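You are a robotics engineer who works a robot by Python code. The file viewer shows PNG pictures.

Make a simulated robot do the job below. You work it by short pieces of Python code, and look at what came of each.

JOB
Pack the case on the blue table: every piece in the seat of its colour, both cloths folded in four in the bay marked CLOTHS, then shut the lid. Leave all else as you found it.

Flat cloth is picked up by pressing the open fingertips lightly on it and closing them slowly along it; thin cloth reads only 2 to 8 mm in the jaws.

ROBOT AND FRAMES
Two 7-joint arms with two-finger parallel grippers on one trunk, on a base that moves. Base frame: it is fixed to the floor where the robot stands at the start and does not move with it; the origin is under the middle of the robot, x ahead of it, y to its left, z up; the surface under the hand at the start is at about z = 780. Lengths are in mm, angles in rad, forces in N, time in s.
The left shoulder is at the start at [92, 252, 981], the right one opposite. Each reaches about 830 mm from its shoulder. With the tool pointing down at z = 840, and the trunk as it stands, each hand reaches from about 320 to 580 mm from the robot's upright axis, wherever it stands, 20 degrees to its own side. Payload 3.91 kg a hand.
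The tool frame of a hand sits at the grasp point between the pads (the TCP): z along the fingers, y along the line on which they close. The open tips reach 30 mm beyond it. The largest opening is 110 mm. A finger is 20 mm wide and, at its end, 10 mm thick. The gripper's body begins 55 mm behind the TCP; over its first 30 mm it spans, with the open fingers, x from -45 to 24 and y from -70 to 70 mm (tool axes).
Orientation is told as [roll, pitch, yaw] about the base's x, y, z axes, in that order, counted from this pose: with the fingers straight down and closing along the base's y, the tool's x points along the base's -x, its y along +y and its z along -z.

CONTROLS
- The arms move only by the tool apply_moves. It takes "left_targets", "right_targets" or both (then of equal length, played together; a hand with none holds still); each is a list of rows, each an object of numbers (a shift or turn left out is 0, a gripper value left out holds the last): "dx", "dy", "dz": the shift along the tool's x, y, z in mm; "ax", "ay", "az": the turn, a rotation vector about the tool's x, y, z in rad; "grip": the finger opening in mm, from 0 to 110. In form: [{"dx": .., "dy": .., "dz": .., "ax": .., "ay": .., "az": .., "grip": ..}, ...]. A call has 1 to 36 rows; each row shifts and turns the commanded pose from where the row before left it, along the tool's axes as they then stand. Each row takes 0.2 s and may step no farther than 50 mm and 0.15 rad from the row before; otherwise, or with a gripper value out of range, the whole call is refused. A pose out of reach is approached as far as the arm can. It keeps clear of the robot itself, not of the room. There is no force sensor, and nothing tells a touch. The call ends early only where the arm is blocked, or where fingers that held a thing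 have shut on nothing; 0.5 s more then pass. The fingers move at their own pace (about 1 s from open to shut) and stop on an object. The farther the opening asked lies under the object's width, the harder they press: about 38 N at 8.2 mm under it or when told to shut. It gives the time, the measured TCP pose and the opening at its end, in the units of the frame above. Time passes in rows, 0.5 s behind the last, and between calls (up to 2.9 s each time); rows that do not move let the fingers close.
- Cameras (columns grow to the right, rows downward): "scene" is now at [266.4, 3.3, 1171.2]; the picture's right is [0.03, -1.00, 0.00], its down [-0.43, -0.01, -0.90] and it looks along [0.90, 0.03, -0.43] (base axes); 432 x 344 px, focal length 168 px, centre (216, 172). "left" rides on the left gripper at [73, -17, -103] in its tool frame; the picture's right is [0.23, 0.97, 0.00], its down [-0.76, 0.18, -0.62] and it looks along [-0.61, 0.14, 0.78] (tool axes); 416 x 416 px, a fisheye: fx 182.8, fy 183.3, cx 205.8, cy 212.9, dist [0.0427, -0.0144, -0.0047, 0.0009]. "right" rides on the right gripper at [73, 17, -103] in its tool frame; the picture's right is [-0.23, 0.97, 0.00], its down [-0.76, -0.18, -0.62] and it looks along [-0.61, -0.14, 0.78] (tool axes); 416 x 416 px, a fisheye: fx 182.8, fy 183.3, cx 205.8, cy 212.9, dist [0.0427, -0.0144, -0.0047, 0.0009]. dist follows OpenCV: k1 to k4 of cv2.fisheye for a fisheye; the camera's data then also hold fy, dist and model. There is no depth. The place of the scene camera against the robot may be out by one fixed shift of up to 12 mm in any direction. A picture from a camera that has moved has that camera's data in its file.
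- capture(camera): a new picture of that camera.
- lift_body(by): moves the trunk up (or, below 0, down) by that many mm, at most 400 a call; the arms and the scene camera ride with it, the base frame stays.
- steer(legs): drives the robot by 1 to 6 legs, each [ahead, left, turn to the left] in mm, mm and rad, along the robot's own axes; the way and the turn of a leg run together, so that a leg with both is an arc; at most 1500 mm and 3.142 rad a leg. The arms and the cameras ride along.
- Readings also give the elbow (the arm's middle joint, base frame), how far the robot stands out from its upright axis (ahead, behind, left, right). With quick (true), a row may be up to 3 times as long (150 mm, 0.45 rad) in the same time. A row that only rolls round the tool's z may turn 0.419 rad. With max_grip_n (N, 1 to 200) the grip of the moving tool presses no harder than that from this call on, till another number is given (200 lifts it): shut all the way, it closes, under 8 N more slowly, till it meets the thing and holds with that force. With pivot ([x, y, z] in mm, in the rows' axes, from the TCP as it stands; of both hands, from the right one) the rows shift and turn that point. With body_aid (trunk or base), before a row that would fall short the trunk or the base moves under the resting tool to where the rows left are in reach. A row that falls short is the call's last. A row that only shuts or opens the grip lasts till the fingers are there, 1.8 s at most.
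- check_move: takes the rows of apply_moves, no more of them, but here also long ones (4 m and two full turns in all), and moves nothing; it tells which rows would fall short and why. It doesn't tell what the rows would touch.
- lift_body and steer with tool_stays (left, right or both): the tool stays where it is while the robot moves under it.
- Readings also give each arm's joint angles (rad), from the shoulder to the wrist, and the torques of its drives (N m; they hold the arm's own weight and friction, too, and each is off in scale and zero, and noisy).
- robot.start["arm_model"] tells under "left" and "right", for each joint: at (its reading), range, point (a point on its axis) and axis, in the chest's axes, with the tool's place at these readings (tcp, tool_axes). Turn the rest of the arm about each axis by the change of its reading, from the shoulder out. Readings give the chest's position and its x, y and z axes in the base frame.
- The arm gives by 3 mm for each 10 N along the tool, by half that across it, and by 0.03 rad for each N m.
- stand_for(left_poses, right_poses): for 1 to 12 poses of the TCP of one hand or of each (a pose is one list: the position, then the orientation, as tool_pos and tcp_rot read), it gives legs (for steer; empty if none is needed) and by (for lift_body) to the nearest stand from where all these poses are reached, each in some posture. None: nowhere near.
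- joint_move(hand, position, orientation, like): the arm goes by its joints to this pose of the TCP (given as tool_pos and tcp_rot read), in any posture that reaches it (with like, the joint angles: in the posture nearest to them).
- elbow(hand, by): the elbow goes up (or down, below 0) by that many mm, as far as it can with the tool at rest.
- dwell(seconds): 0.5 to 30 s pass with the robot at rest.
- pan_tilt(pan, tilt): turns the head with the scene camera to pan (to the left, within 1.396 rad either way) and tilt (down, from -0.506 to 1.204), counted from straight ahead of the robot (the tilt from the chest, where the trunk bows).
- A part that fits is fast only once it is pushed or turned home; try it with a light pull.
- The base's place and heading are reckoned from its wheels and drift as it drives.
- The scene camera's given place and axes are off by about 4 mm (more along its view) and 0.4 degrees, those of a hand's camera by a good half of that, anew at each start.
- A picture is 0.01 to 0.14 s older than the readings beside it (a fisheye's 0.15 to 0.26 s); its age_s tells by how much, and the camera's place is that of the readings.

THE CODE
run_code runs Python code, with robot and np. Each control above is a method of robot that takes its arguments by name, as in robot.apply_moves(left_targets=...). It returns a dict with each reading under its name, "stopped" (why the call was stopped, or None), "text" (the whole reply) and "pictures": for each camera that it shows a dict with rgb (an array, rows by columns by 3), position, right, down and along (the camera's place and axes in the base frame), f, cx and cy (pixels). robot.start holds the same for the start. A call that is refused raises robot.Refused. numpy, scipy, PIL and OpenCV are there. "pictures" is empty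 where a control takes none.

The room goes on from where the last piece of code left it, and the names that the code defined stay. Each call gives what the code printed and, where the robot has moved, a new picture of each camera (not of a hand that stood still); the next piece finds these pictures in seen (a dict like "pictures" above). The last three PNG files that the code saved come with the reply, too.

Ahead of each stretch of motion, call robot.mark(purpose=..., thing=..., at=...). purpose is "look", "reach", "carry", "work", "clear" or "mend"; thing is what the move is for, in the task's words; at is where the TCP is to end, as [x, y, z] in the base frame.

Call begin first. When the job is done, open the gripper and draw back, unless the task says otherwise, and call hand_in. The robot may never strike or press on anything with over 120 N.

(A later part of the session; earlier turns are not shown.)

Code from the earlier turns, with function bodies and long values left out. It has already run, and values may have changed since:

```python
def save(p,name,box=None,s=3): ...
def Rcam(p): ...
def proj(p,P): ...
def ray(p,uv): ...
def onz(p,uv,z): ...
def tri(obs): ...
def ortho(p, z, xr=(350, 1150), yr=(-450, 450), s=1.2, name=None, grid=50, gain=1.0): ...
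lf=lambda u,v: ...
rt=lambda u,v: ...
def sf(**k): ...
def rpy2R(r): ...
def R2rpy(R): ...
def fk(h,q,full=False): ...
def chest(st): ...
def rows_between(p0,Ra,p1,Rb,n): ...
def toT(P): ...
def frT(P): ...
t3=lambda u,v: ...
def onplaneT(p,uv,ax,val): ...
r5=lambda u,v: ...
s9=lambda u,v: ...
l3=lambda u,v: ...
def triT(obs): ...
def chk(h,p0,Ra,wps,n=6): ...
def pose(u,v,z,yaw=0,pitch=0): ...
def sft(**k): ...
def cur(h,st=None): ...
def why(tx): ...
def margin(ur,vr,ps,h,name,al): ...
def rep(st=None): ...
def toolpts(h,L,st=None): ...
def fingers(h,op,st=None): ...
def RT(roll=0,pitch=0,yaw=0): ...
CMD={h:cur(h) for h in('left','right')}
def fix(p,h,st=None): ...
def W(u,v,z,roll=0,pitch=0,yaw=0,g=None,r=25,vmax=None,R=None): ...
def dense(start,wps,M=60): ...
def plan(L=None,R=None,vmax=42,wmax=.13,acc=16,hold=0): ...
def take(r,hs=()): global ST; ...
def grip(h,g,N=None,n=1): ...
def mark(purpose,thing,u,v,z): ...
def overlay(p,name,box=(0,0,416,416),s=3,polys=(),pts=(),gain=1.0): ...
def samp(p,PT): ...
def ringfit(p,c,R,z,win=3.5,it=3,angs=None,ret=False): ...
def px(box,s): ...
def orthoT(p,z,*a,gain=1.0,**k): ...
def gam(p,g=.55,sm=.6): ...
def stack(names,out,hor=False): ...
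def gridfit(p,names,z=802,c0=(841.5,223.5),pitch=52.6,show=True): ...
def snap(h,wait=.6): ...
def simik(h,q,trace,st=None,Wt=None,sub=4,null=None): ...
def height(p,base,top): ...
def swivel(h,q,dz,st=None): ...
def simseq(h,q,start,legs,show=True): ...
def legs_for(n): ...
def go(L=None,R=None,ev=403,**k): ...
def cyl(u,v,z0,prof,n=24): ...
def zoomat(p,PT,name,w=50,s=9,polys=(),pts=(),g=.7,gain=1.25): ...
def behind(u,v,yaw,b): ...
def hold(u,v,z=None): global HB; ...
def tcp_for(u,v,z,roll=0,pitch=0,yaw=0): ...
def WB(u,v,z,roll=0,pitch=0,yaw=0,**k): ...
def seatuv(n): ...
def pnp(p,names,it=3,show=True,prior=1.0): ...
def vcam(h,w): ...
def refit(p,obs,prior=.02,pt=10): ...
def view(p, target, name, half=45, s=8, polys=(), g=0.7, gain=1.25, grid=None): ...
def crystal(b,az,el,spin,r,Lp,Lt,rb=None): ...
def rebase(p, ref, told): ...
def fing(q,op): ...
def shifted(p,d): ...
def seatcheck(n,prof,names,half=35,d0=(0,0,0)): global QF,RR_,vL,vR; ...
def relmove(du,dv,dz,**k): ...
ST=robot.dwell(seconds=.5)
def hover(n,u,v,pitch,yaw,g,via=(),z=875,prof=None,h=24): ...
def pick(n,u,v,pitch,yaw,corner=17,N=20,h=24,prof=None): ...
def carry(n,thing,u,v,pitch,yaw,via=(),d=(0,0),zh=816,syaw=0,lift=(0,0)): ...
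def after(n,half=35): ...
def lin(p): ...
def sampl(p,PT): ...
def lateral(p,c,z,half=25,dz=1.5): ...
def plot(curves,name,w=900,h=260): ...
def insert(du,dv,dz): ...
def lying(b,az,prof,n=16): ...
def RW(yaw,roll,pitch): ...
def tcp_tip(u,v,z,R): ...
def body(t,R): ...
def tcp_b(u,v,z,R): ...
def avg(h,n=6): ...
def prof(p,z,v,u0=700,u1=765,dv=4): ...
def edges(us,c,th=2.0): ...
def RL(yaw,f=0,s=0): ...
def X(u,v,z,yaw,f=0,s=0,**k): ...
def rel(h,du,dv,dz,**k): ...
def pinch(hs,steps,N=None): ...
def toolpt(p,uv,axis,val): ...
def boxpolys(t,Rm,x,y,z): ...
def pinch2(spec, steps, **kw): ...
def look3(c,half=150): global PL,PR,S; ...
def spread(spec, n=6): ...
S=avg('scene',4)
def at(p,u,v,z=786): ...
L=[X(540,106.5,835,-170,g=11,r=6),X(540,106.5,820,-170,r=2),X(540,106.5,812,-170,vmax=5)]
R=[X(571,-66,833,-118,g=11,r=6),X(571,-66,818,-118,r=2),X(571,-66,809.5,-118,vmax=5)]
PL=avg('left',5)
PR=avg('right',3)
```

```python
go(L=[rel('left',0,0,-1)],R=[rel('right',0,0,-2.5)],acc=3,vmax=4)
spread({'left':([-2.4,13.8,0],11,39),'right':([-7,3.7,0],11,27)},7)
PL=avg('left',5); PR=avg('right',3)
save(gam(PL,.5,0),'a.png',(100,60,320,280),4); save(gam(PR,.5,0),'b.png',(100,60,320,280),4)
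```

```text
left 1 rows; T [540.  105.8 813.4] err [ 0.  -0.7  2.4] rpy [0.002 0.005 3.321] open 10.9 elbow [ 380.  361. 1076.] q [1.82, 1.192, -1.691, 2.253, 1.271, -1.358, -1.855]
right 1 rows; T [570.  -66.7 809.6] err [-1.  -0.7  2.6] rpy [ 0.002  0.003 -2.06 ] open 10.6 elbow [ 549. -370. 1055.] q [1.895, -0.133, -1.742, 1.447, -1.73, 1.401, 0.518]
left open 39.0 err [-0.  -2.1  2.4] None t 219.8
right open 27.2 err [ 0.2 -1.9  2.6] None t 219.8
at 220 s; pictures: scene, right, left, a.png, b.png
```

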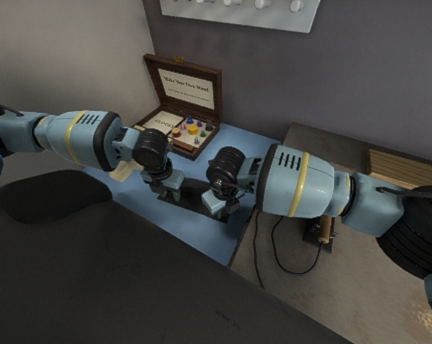

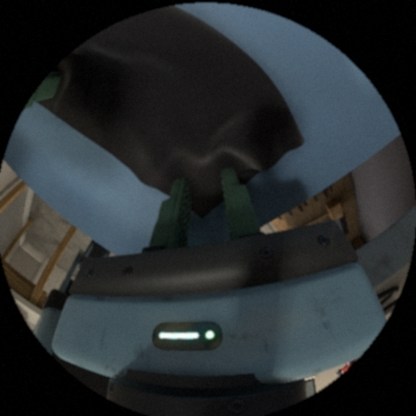

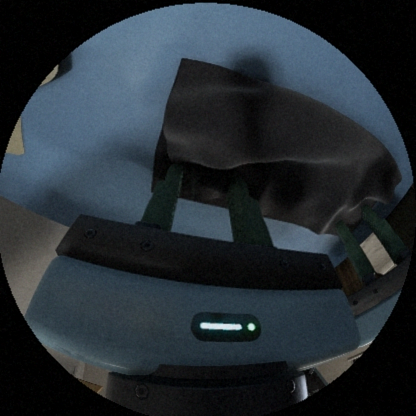

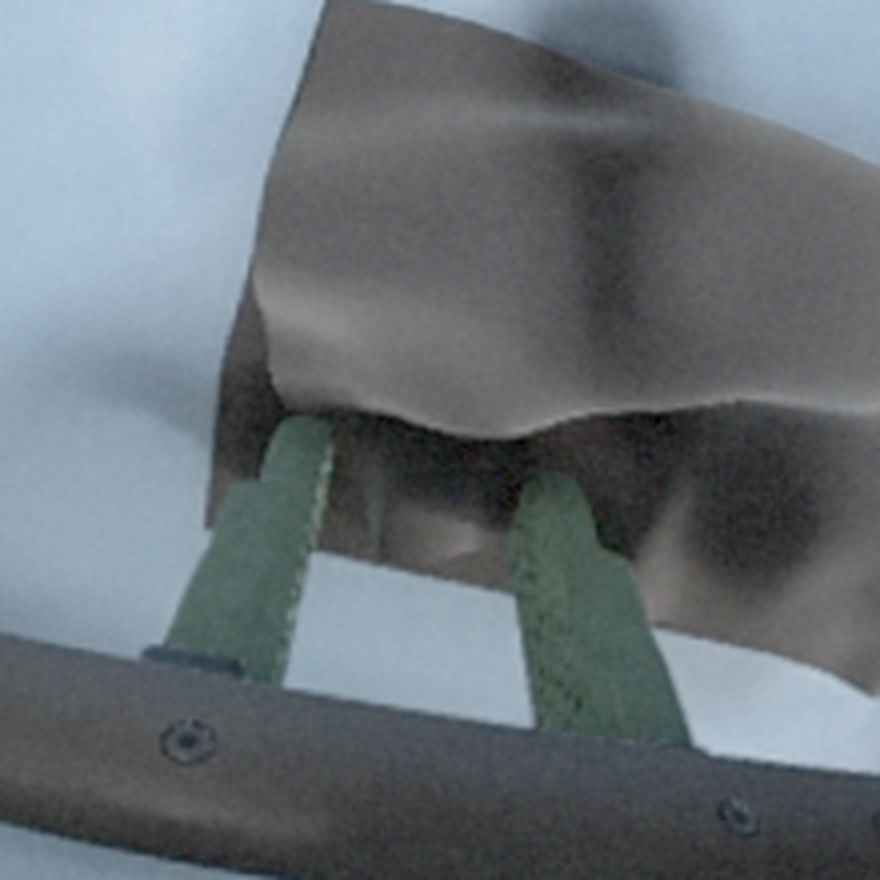

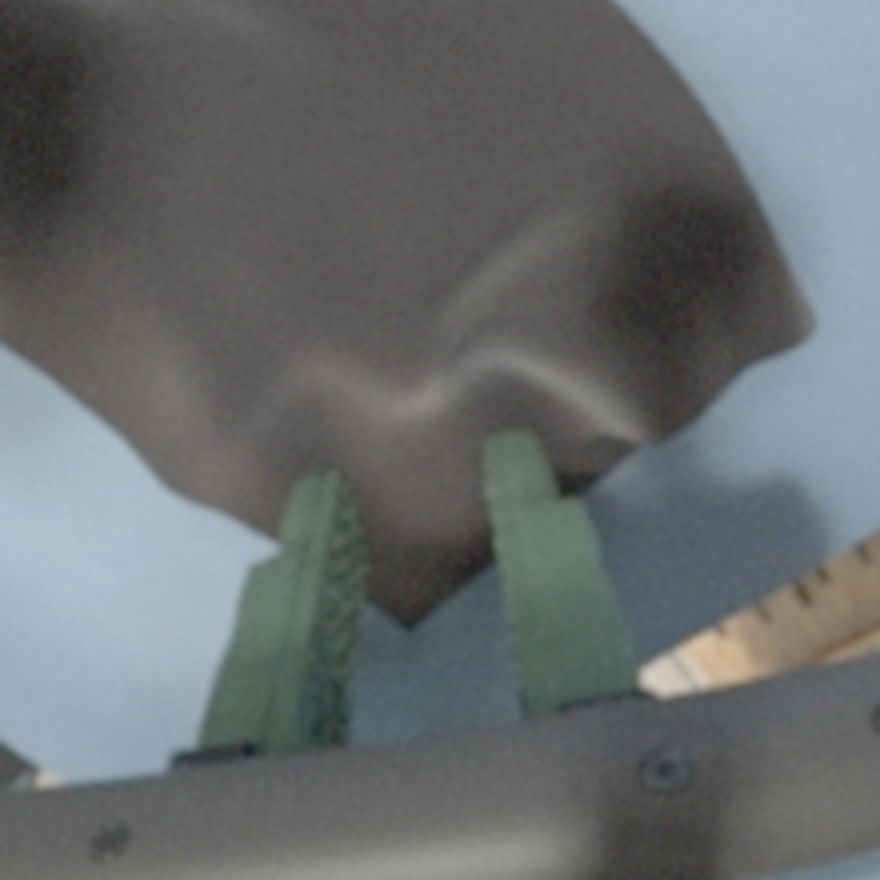

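```python
mark('reach','dark cloth',588,38,870)
L=[rel('left',0,0,35,r=15),X(588,38,870,-173,g=52)]
R=[rel('right',0,0,40,r=15),X(565,-125,965,-125,0,.1)]
go(L=L,R=R,dry=True)
go(L=L,R=R,hold=2)
PL=avg('left',8); PR=avg('right',4)
orthoT(PL,786,(490,700),(-110,190),3,'a.png',gain=2.2,grid=20)
orthoT(PR,786,(490,700),(-110,190),3,'b.png',gain=2.2,grid=20)
```

```text
left elbow maxv 367.0 minz 1082.0 end [ 451.  313. 1087.] margin 0.24 j 4 [ 1.94  0.95 -1.6   2.14  1.43 -1.5  -1.81]
right elbow maxv -366.0 minz 1059.0 end [ 561. -452. 1129.] margin 0.26 j 2 [ 2.1   0.11 -1.49  1.77 -1.53  1.55  0.7 ]
7 rows; every row is in reach
left 9 rows; T [587.2  37.6 869.1] err [-0.8 -0.4 -0.9] rpy [-0.003  0.002  3.269] open 51.8 elbow [ 452.  314. 1087.] q [1.939, 0.942, -1.609, 2.14, 1.428, -1.494, -1.801]
right 9 rows; T [ 564.3 -126.2  964.9] err [-0.7 -1.2 -0.1] rpy [-0.058  0.084 -2.179] open 27.2 elbow [ 562. -454. 1133.] q [2.112, 0.12, -1.503, 1.784, -1.522, 1.532, 0.693]
at 222 s; pictures: scene, right, left, a.png, b.png
```

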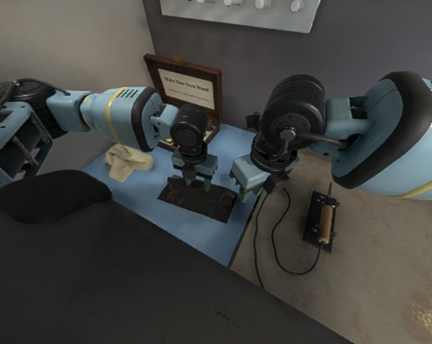

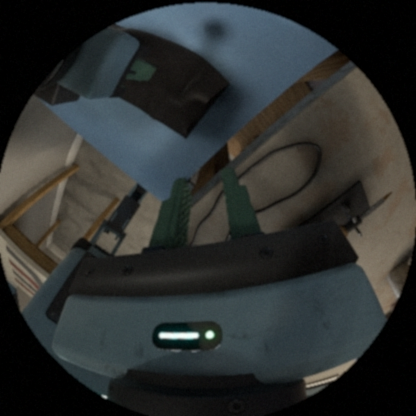

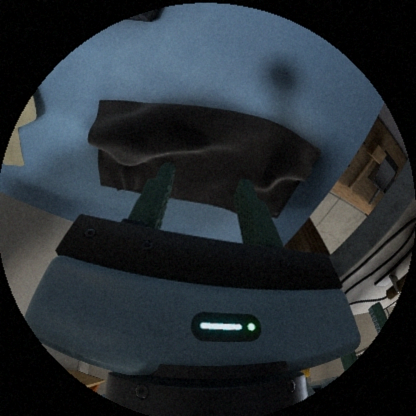

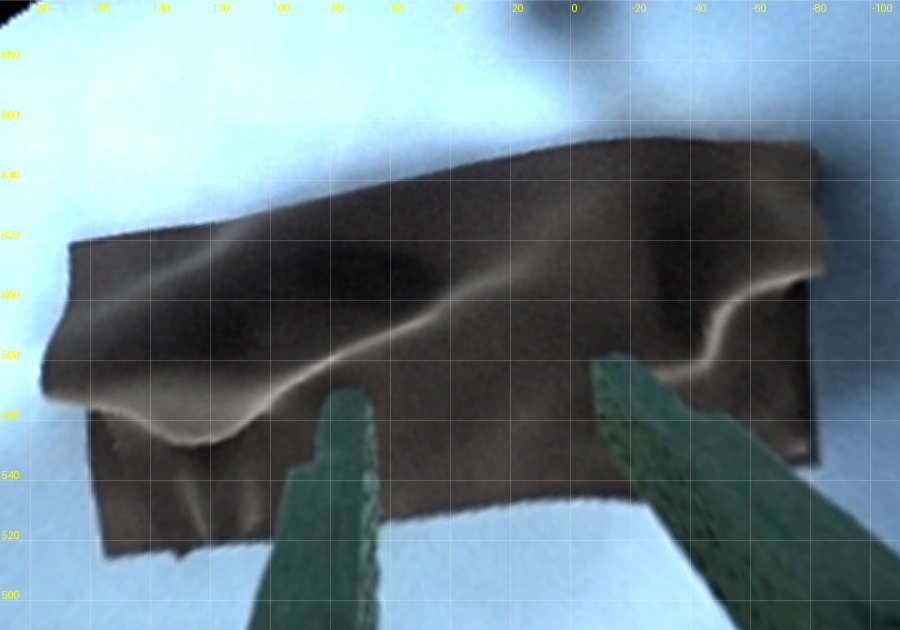

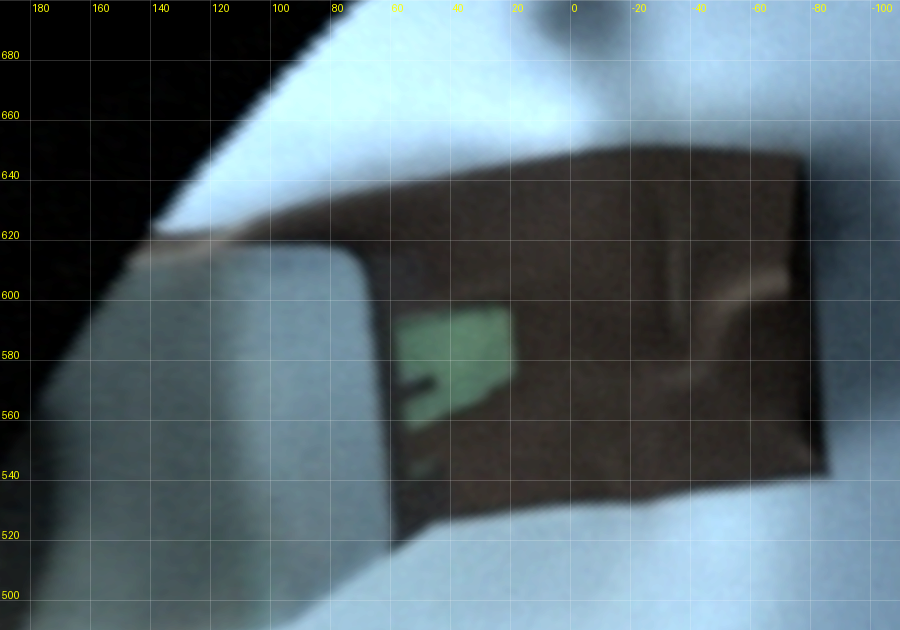

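```python
mark('work','dark cloth',587,41,810)
go(L=[X(587,41,822,-172.8,r=3),X(587,41,810.3,-172.8,vmax=5)],acc=10,hold=1)
pinch2({'left':([0,0,0],True)},[48,44,40,36,32,28,24,20,16,12,8,4,0])
PL=avg('left',8); PR=avg('right',4)
save(gam(PL,.55,0),'a.png',(40,30,376,300),3)
view(PR,[587,41,795],'b.png',half=130,s=3,g=.5,gain=1.5)
S=avg('scene',3); view(S,[587,41,795],'c.png',half=130,s=3,g=.5,gain=1.5)
```

```text
left 7 rows; T [586.9  40.5 813.6] err [-0.1 -0.5  3.3] rpy [-0.002  0.005  3.268] open 51.8 elbow [ 450.  311. 1062.] q [1.827, 0.93, -1.656, 2.093, 1.3, -1.405, -1.815]
left open 4.5 err [ 0.2 -1.2  3.3] None t 233.4
at 233 s; pictures: scene, left, a.png, b.png, c.png
```

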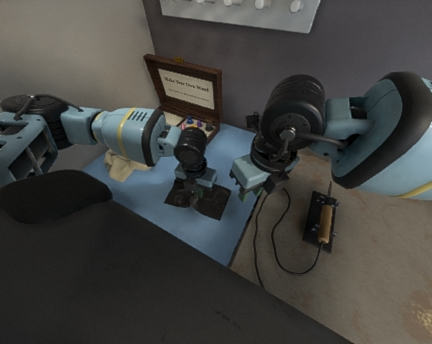

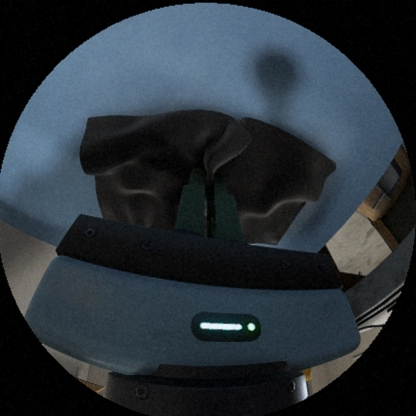

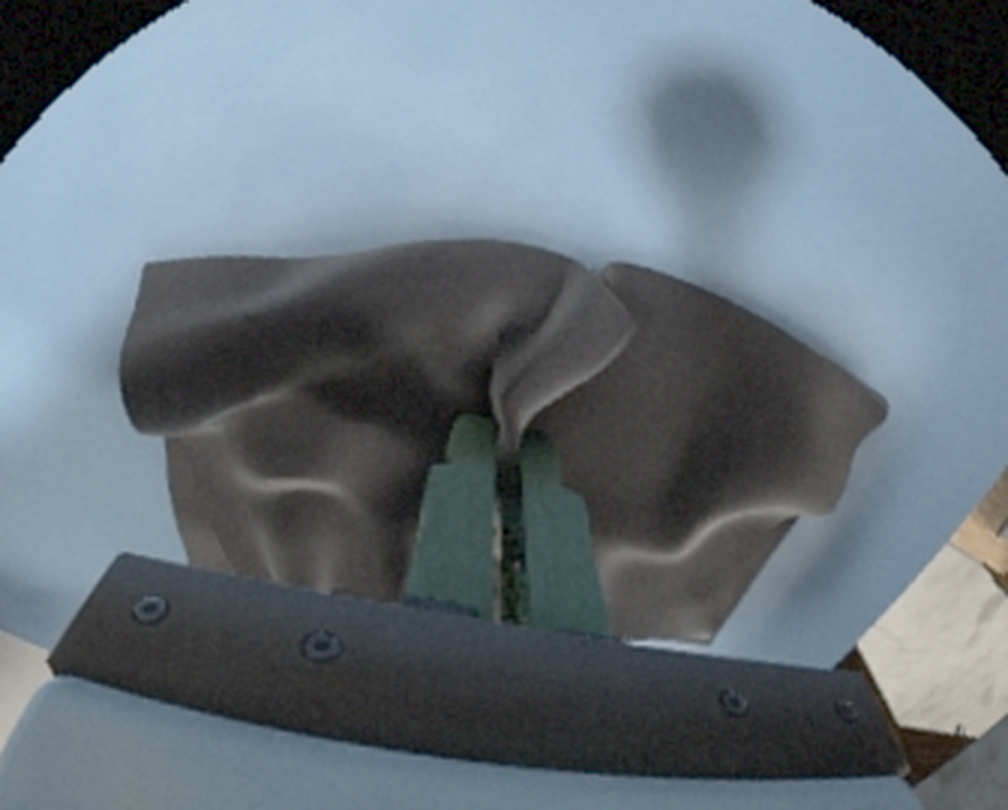

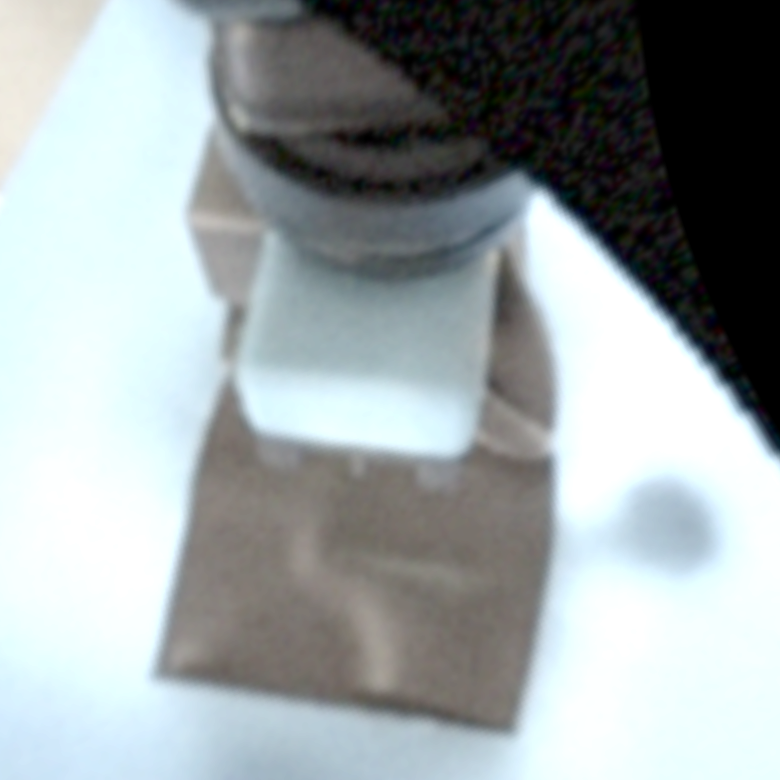

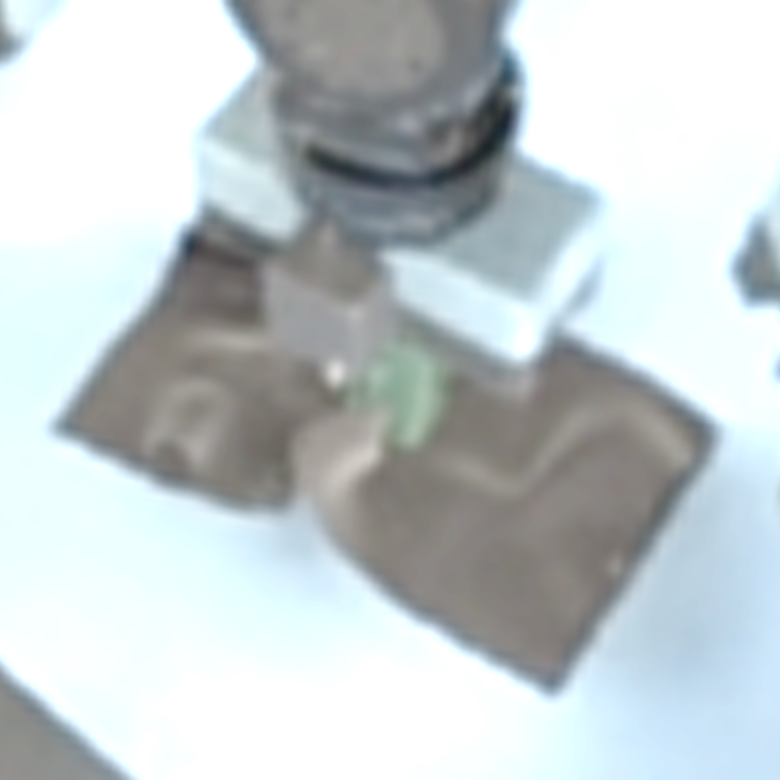

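```python
mark('carry','dark cloth',600,70,945)
go(L=[X(587,41,905,-172.8,r=25),X(600,70,945,-155)],vmax=22,acc=8,hold=3)
PL=avg('left',6); PR=avg('right',4); S=avg('scene',3)
save(gam(PL,.55,0),'a.png',(40,30,376,300),3)
view(PR,[600,70,860],'b.png',half=110,s=3.5,g=.5,gain=1.5)
view(S,[600,70,860],'c.png',half=110,s=3.5,g=.5,gain=1.5)
```

```text
left 12 rows; T [599.4  69.6 944.4] err [-0.6 -0.4 -0.6] rpy [ 0.     0.004 -2.701] open 2.6 elbow [ 434.  329. 1117.] q [2.059, 1.019, -1.501, 2.115, 1.595, -1.627, -1.595]
at 236 s; pictures: scene, left, a.png, b.png, c.png
```

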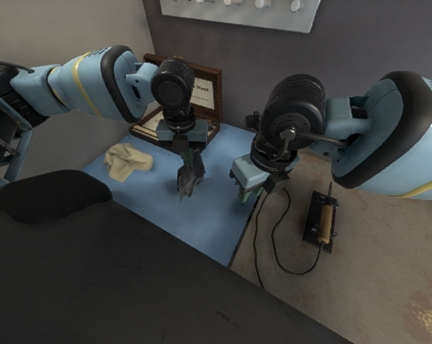

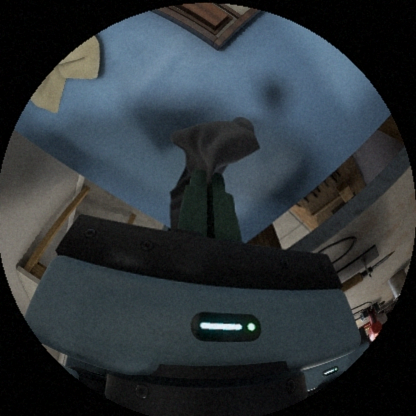

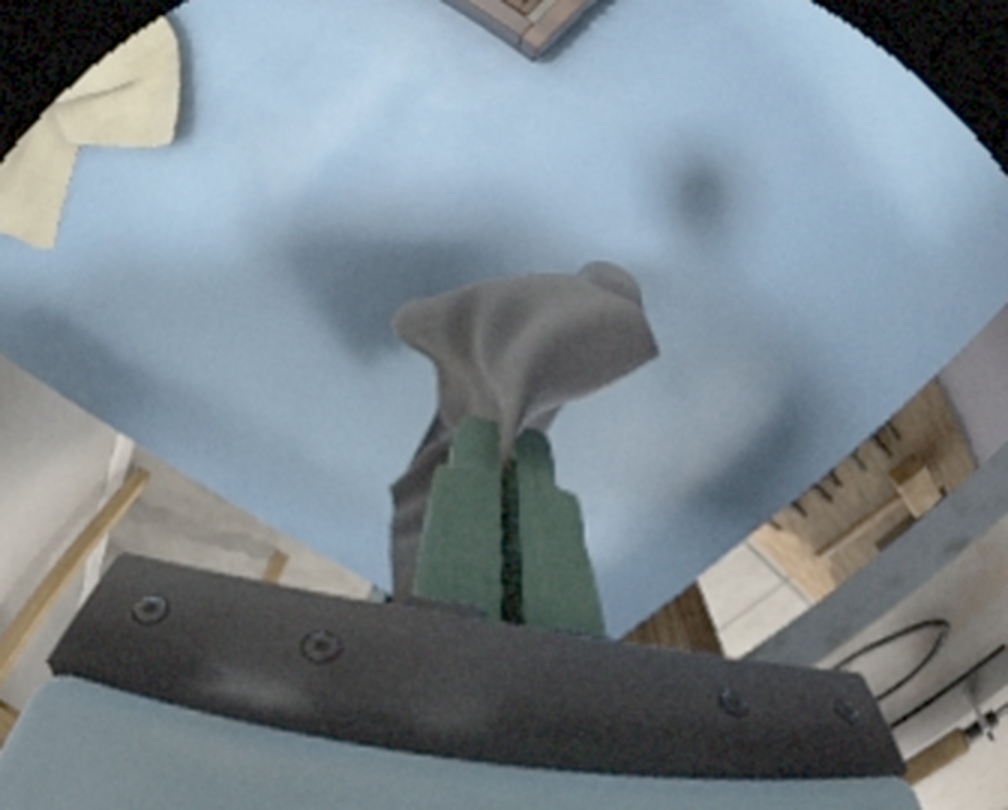

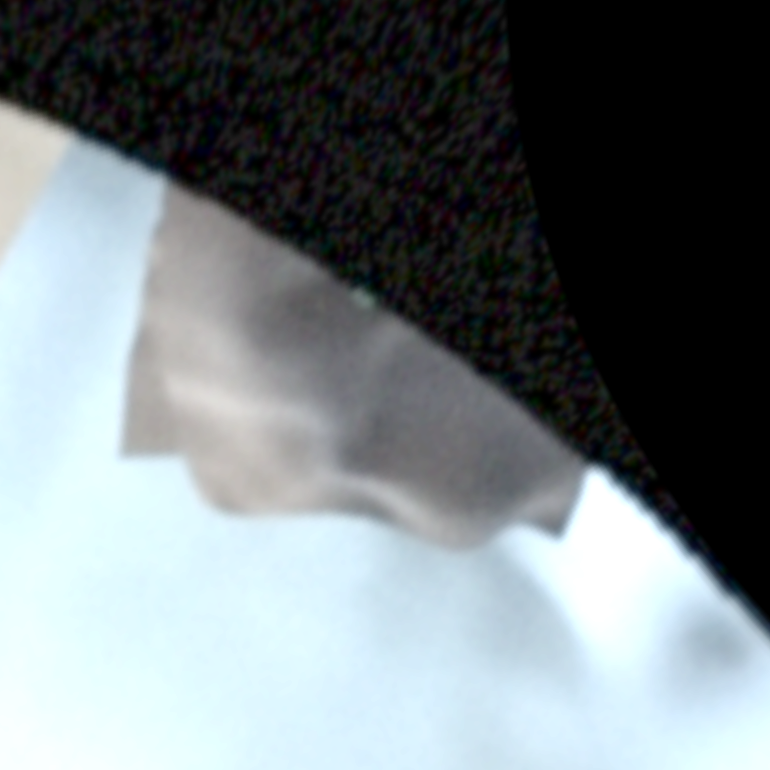

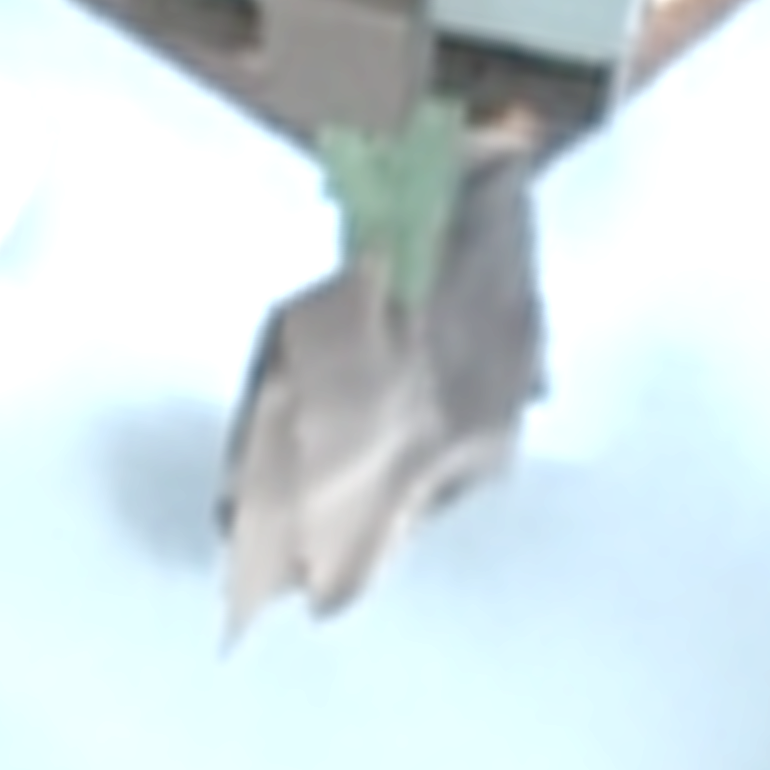

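```python
PR=avg('right',8); S=avg('scene',6); PL=avg('left',8)
mr=view(PR,[600,70,860],'b.png',half=110,s=3.5,g=.55,gain=1.2)
ms=view(S,[600,70,860],'c.png',half=110,s=3.5,g=.55,gain=1.25)
ml=view(PL,[600,70,880],'a.png',half=90,s=4.5,g=.55,gain=1.4)
print(toT(PL['position']),toT(PR['position']),toT(S['position']))
print('near low',triT([(PR,mr(122,455)),(S,ms(225,655))]))
print('near low2',triT([(PR,mr(215,510)),(S,ms(320,618))]))
print('far low',triT([(PR,mr(562,538)),(S,ms(545,398))]))
print('bulge',triT([(PR,mr(460,548)),(S,ms(512,465))]))
print('far top',triT([(PL,(40+657/3,30+353/3)),(S,ms(530,135))]))
print('far low L',triT([(PL,(40+610/3,30+265/3)),(S,ms(545,398)),(PR,mr(562,538))]))
```

```text
[ 657.461  115.516 1047.689] [ 620.077  -86.746 1072.507] [ 358.056 -149.584 1271.2  ]
near low (array([519.1,  56.4, 827.4]), [[0.1, 0.1], [-0.1, -0.1]])
near low2 (array([549.3,  48.3, 816.7]), [[-0.6, -0.5], [0.3, 0.3]])
far low (array([657.9,  53.8, 812.6]), [[-0.3, -0.3], [0.1, 0.1]])
bulge (array([626.3,  41.9, 820.2]), [[-0.1, -0.1], [0.0, 0.0]])
far top (array([650.3,  63.1, 926.8]), [[-0.1, 0.0], [0.0, -0.0]])
far low L (array([658.7,  55.3, 809.9]), [[0.5, 0.2], [-0.1, 0.2], [-0.1, -0.5]])
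at 236 s; pictures: b.png, c.png, a.png
```

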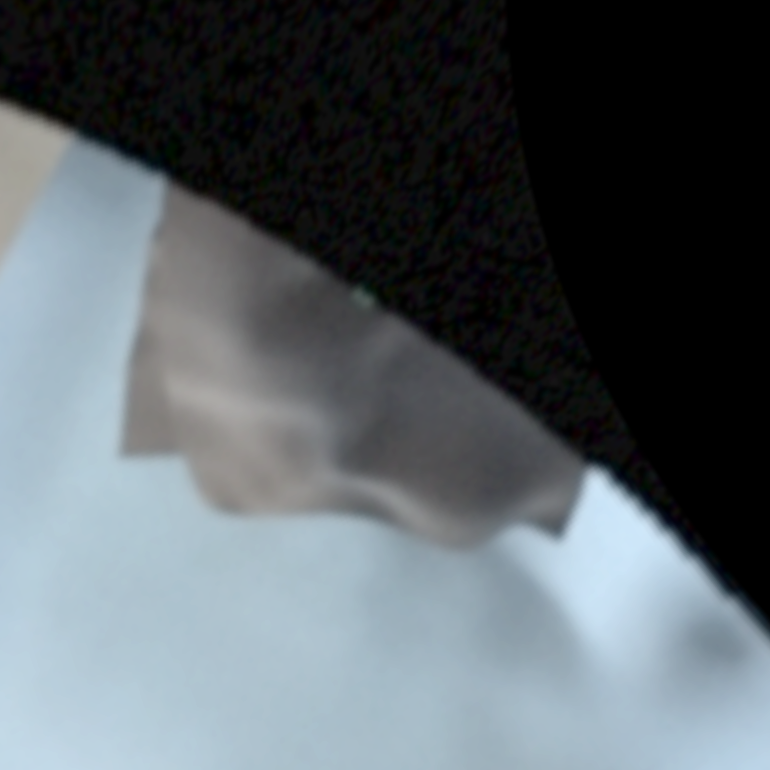

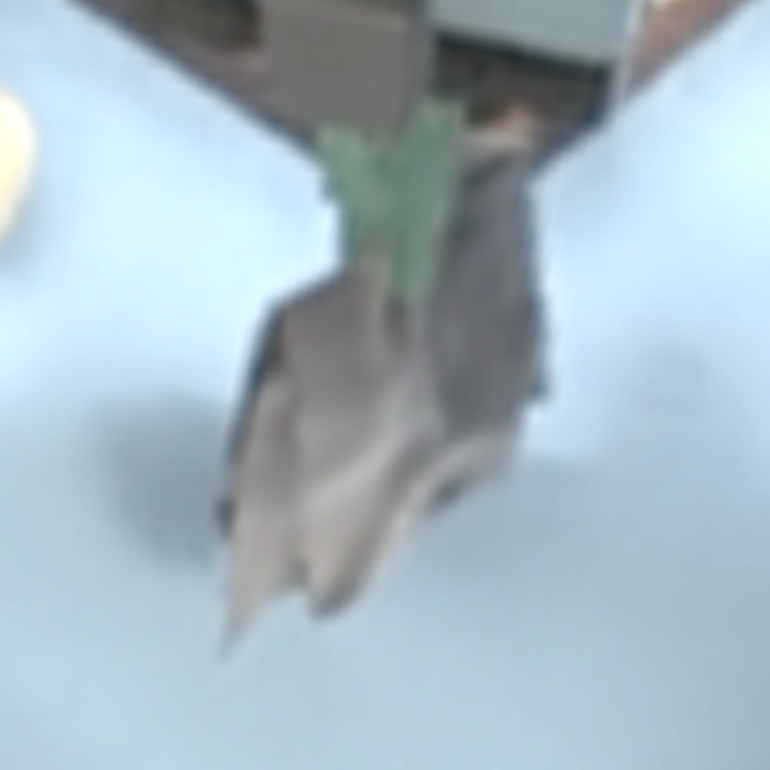

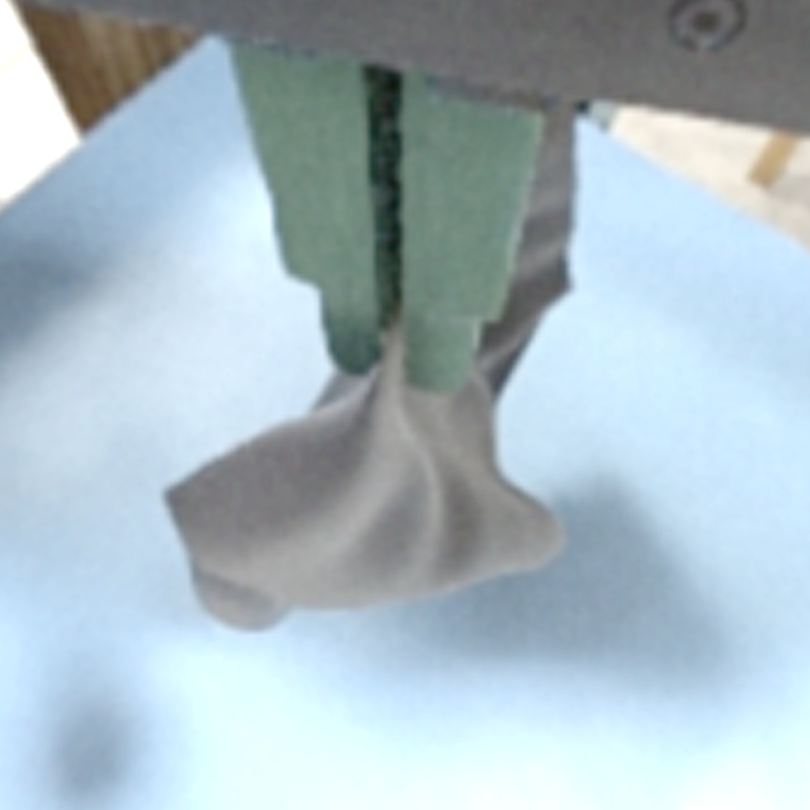

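```python
t,Rm=cur('left')
def tl(P): return (Rm.T@(frT(P)-t)).round()
for nm,uv in [('foldL',ml(562,538)),('openL',ml(570,290)),('edgeL',ml(578,110)),('foldR',ml(240,628)),('top',ml(168,495))]:
    print(nm,[(toT(onz(PL,uv,z)).round().tolist(),tl(toT(onz(PL,uv,z)))[:2].tolist()) for z in (815,870,915)])
print('openL',triT([(PL,ml(570,290)),(S,ms(220,520))]))
print('kink',triT([(PL,ml(570,290)),(S,ms(275,305))]))
def TIP(u,v,z,yaw,f=0,s=0,**k):
    Rm=RL(yaw,f,s); t=toT(frT([u,v,z])-30*Rm[:,2]); return W(*t,R=Rm,**k)
legs=[('over',[TIP(660,300,950,-105,.15),TIP(760,388,955,-75,.5,.05),TIP(850,392,910,-72,.7,.05)]),
 ('lay',[TIP(835,392,875,-72,.75),TIP(810,392,835,-72,.8),TIP(797,392,810,-72,.85)])]
simseq('left',ST['left_joint angles'],CMD['left'],legs)
Rm_=RL(-72,.85); t_=frT([797,392,810])-30*Rm_[:,2]
print(toT(t_), toT(t_+np.array([[x,y,z] for x in(-24,24) for y in(-57,57) for z in(-55,)])@Rm_.T).round(), toT(t_+Rm_@[73,-17,-103]).round())
```

```text
foldL [([582.0, 114.0, 815.0], [3.0, -47.0]), ([600.0, 114.0, 870.0], [19.0, -40.0]), ([615.0, 115.0, 915.0], [33.0, -34.0])]
openL [([512.0, 69.0, 815.0], [-80.0, -37.0]), ([546.0, 80.0, 870.0], [-44.0, -32.0]), ([574.0, 89.0, 915.0], [-14.0, -28.0])]
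edgeL [([446.0, 29.0, 815.0], [-156.0, -28.0]), ([496.0, 49.0, 870.0], [-102.0, -26.0]), ([537.0, 66.0, 915.0], [-58.0, -23.0])]
foldR [([659.0, 58.0, 815.0], [48.0, 35.0]), ([658.0, 72.0, 870.0], [54.0, 23.0]), ([658.0, 83.0, 915.0], [59.0, 13.0])]
top [([644.0, 16.0, 815.0], [17.0, 68.0]), ([647.0, 39.0, 870.0], [30.0, 48.0]), ([650.0, 59.0, 915.0], [41.0, 31.0])]
openL (array([537.4,  76.1, 854.4]), [[1.1, -0.1], [-0.5, -0.0]])
kink (array([571.4,  85.9, 907.7]), [[2.5, -0.1], [-0.8, -0.0]])
over       maxv 382 minz 1094 end [ 402.  351. 1094.] margin 0.38 j 6 q [ 1.91  1.13 -1.45  1.13  1.45 -0.83 -1.21]
lay        maxv 375 minz 1067 end [ 345.  375. 1067.] margin 1.06 j 3 q [ 1.63  1.29 -1.5   1.33  1.44 -0.35 -1.14]
[774.462 392.    829.799] [[702. 352. 831.]
 [774. 387. 912.]
 [692. 397. 820.]
 [764. 432. 901.]] [672. 456. 869.]
at 236 s; pictures: none, as the robot has not moved
```

```python
mark('carry','dark cloth',830,392,938)
L=[TIP(650,290,948,-112,.12,r=60),TIP(760,388,950,-82,.45,.04,r=40),TIP(850,392,915,-78,.7,.04)]
go(L=L,dry=True,vmax=32,acc=8)
go(L=L,vmax=32,acc=8,hold=3)
PL=avg('left',8); S=avg('scene',4)
save(gam(PL,.6,0),'a.png',(0,0,416,416),2.2)
ms=view(S,[850,392,850],'c.png',half=130,s=3,g=.6,gain=1.25)
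ml=view(PL,[870,385,850],'b.png',half=110,s=4,g=.55,gain=1.4)
```

```text
left elbow maxv 381.0 minz 1095.0 end [ 402.  351. 1095.] margin 0.38 j 6 [ 1.91  1.13 -1.44  1.12  1.47 -0.84 -1.34]
18 rows; every row is in reach
left 21 rows; T [829.2 391.2 937.4] err [-1.5  0.4 -0.5] rpy [ 0.695 -0.101 -1.381] open 2.6 elbow [ 400.  352. 1096.] q [1.927, 1.138, -1.461, 1.129, 1.466, -0.831, -1.323]
Traceback (most recent call last):
  File "code156", line 6, in <module>
    save(gam(PL,.6,0),'a.png',(0,0,416,416),2.2)
    ~~~~^^^^^^^^^^^^^^^^^^^^^^^^^^^^^^^^^^^^^^^^
  File "code1", line 14, in save
    im=im.resize((im.width*s,im.height*s),Image.LANCZOS)
TypeError: 'float' object cannot be interpreted as an integer
at 241 s; pictures: scene, left
```

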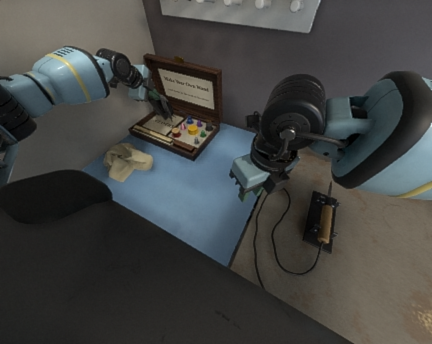

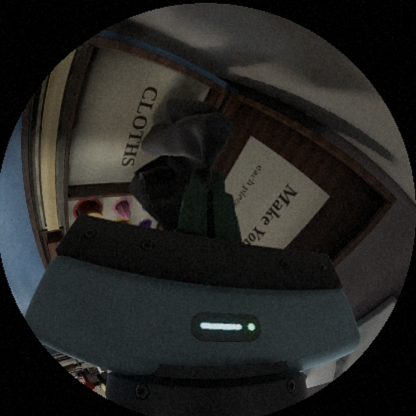

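```python
save(gam(PL,.55,0),'a.png',(60,20,340,300),3)
ms=view(S,[850,392,850],'c.png',half=130,s=3,g=.6,gain=1.25)
ml=view(PL,[870,385,850],'b.png',half=130,s=3.4,g=.55,gain=1.5)
print(toT(PL['position']))
```

```text
[736.878 453.908 998.093]
at 241 s; pictures: a.png, c.png, b.png
```

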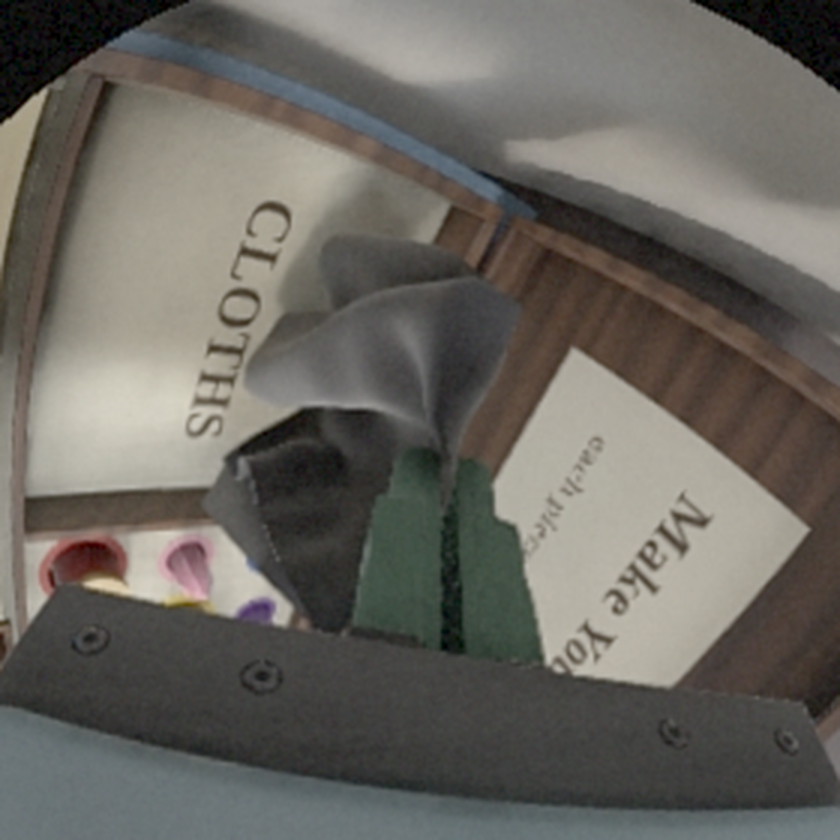

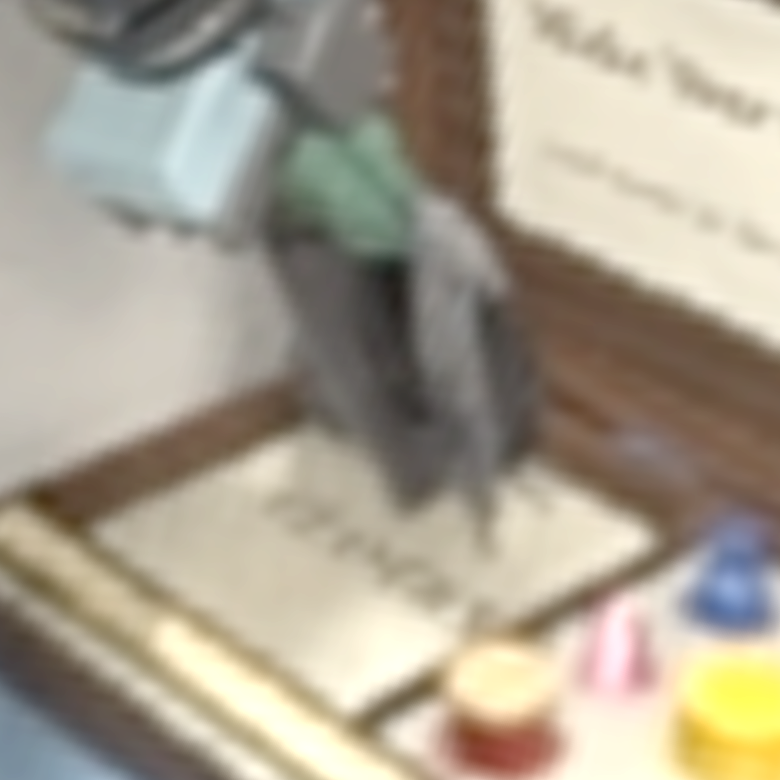

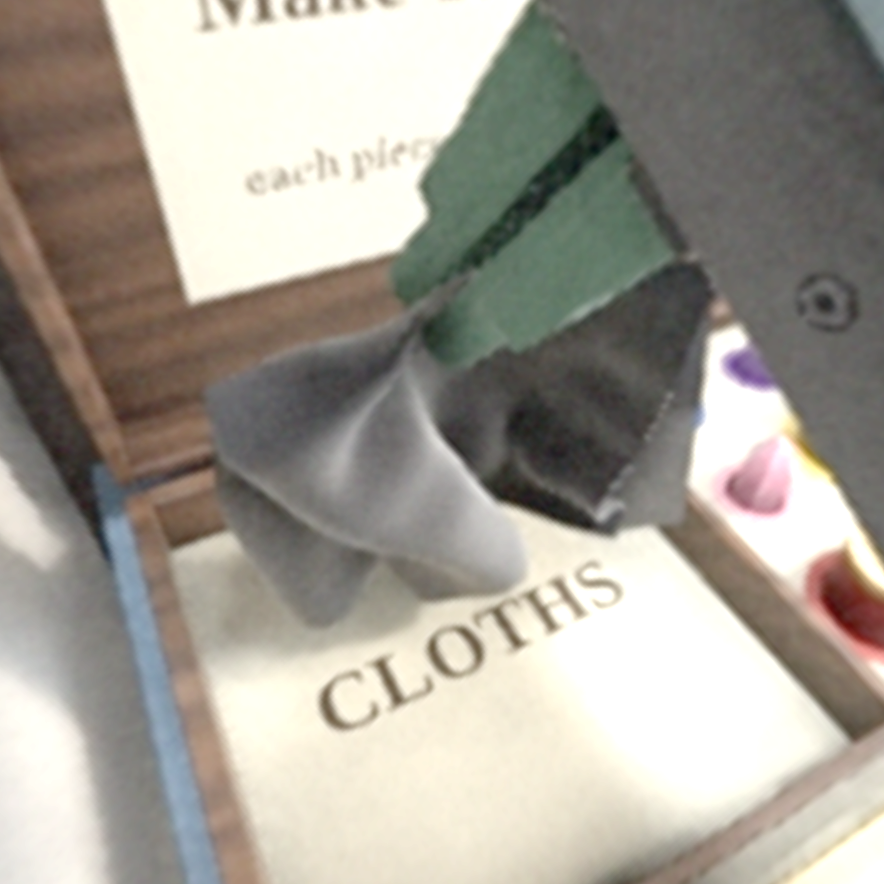

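```python
print('near open',triT([(PL,ml(615,532)),(S,ms(410,510))]))
print('far open',triT([(PL,ml(682,522)),(S,ms(487,553))]))
for nm,uv in [('foldFar',ml(325,625)),('foldNear',ml(430,600)),('lobe',ml(525,575)),('top',ml(208,390))]:
    print(nm,[toT(onz(PL,uv,z)).round().tolist() for z in (805,820,850,890)])
for nm,uv in [('BL',ml(172,548)),('FR',ml(850,738))]: print(nm,toT(onz(PL,uv,793.5)).round())
print('bay BR',toT(onz(S,ms(660,538),793.5)).round(),'BL',toT(onz(S,ms(305,425),793.5)).round())
```

```text
near open (array([825.2, 352.1, 834.5]), [[-2.1, -1.2], [0.3, -0.5]])
far open (array([828. , 324. , 826.9]), [[1.1, 0.7], [-0.2, 0.3]])
foldFar [[856.0, 432.0, 805.0], [847.0, 434.0, 820.0], [829.0, 437.0, 850.0], [804.0, 442.0, 890.0]]
foldNear [[850.0, 400.0, 805.0], [841.0, 404.0, 820.0], [823.0, 412.0, 850.0], [800.0, 424.0, 890.0]]
lobe [[844.0, 368.0, 805.0], [836.0, 375.0, 820.0], [819.0, 388.0, 850.0], [797.0, 406.0, 890.0]]
top [[982.0, 436.0, 805.0], [963.0, 437.0, 820.0], [925.0, 440.0, 850.0], [874.0, 444.0, 890.0]]
BL [917. 468. 794.]
FR [760. 310. 794.]
bay BR [916. 327. 794.] BL [875. 467. 794.]
at 241 s; pictures: none, as the robot has not moved
```

```python
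mark('carry','dark cloth',768,392,834)
L=[TIP(899,392,912,-78,.7,.04,r=12),TIP(897,392,886,-78,.7,.04,r=15),TIP(845,392,845,-78,.73,.04,r=25),TIP(789,392,813,-78,.76,.04)]
go(L=L,dry=True,vmax=16,acc=6)
go(L=L,vmax=16,acc=6,hold=2)
PL=avg('left',8); S=avg('scene',4)
save(gam(PL,.55,0),'a.png',(0,0,416,416),2)
ms=view(S,[830,385,810],'c.png',half=130,s=3,g=.6,gain=1.25)
orthoT(PL,805,(740,940),(290,480),4,'b.png',gain=2.4,grid=20)
```

```text
left elbow maxv 375.0 minz 1072.0 end [ 346.  375. 1074.] margin 0.74 j 4 [ 1.69  1.3  -1.52  1.36  1.34 -0.49 -1.13]
15 rows; every row is in reach
left 17 rows; T [766.7 391.  834.1] err [-1.6  0.2 -0.6] rpy [ 0.752 -0.113 -1.391] open 2.6 elbow [ 345.  376. 1073.] q [1.681, 1.3, -1.515, 1.365, 1.337, -0.492, -1.134]
at 244 s; pictures: scene, left, a.png, c.png, b.png
```

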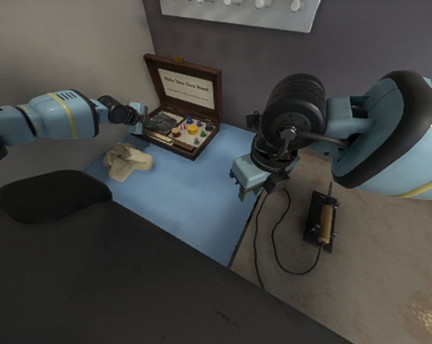

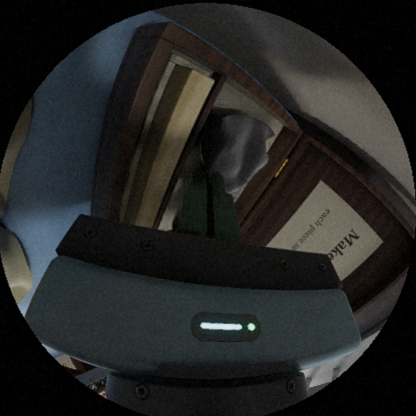

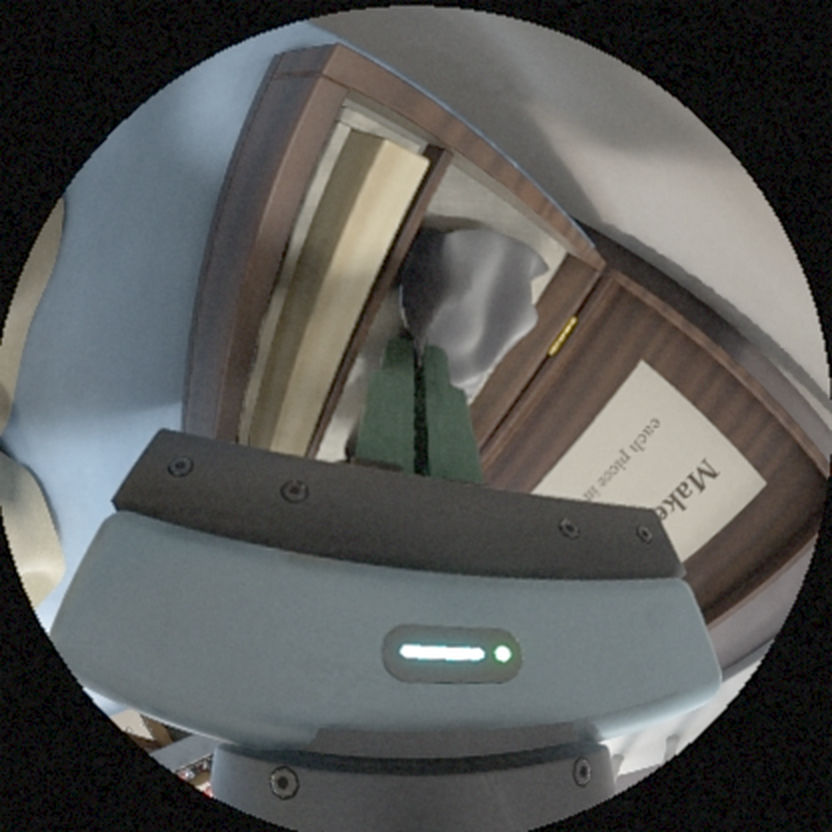

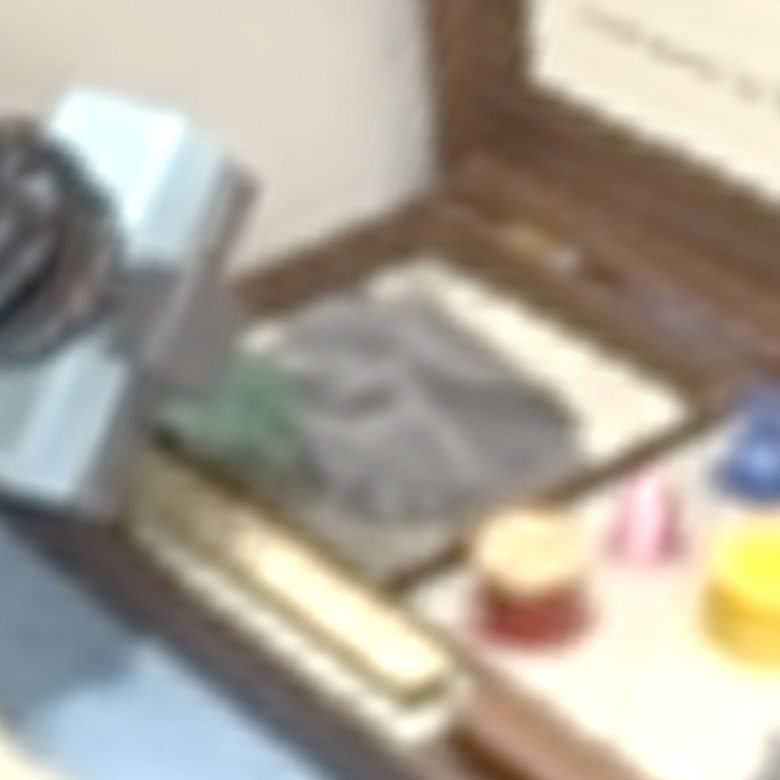

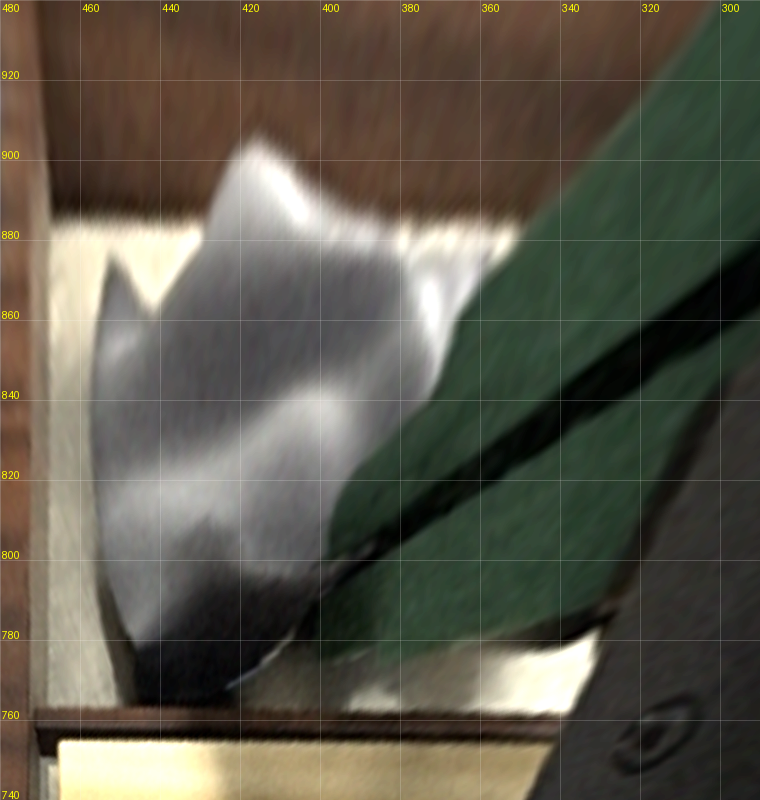

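```python
mark('clear','dark cloth',745,375,925)
grip('left',11)
go(L=[TIP(768,390,838,-78,.76,.04,r=10,vmax=12),TIP(765,378,900,-100,.45,.04)],acc=8,hold=2)
PL=avg('left',10); S=avg('scene',4)
save(gam(PL,.55,0),'a.png',(0,0,416,416),2)
ms=view(S,[830,385,810],'c.png',half=130,s=3,g=.6,gain=1.25)
orthoT(PL,800,(740,940),(290,480),4,'b.png',gain=2.4,grid=20); print(toT(PL['position']))
```

```text
open [10.6] None
left 13 rows; T [750.2 376.5 926.2] err [-1.7 -0.3 -0.8] rpy [ 0.442  0.117 -1.706] open 10.6 elbow [ 359.  372. 1100.] q [1.901, 1.279, -1.405, 1.388, 1.415, -1.122, -1.593]
[ 699.882  445.915 1019.991]
at 248 s; pictures: scene, left, a.png, c.png, b.png
```

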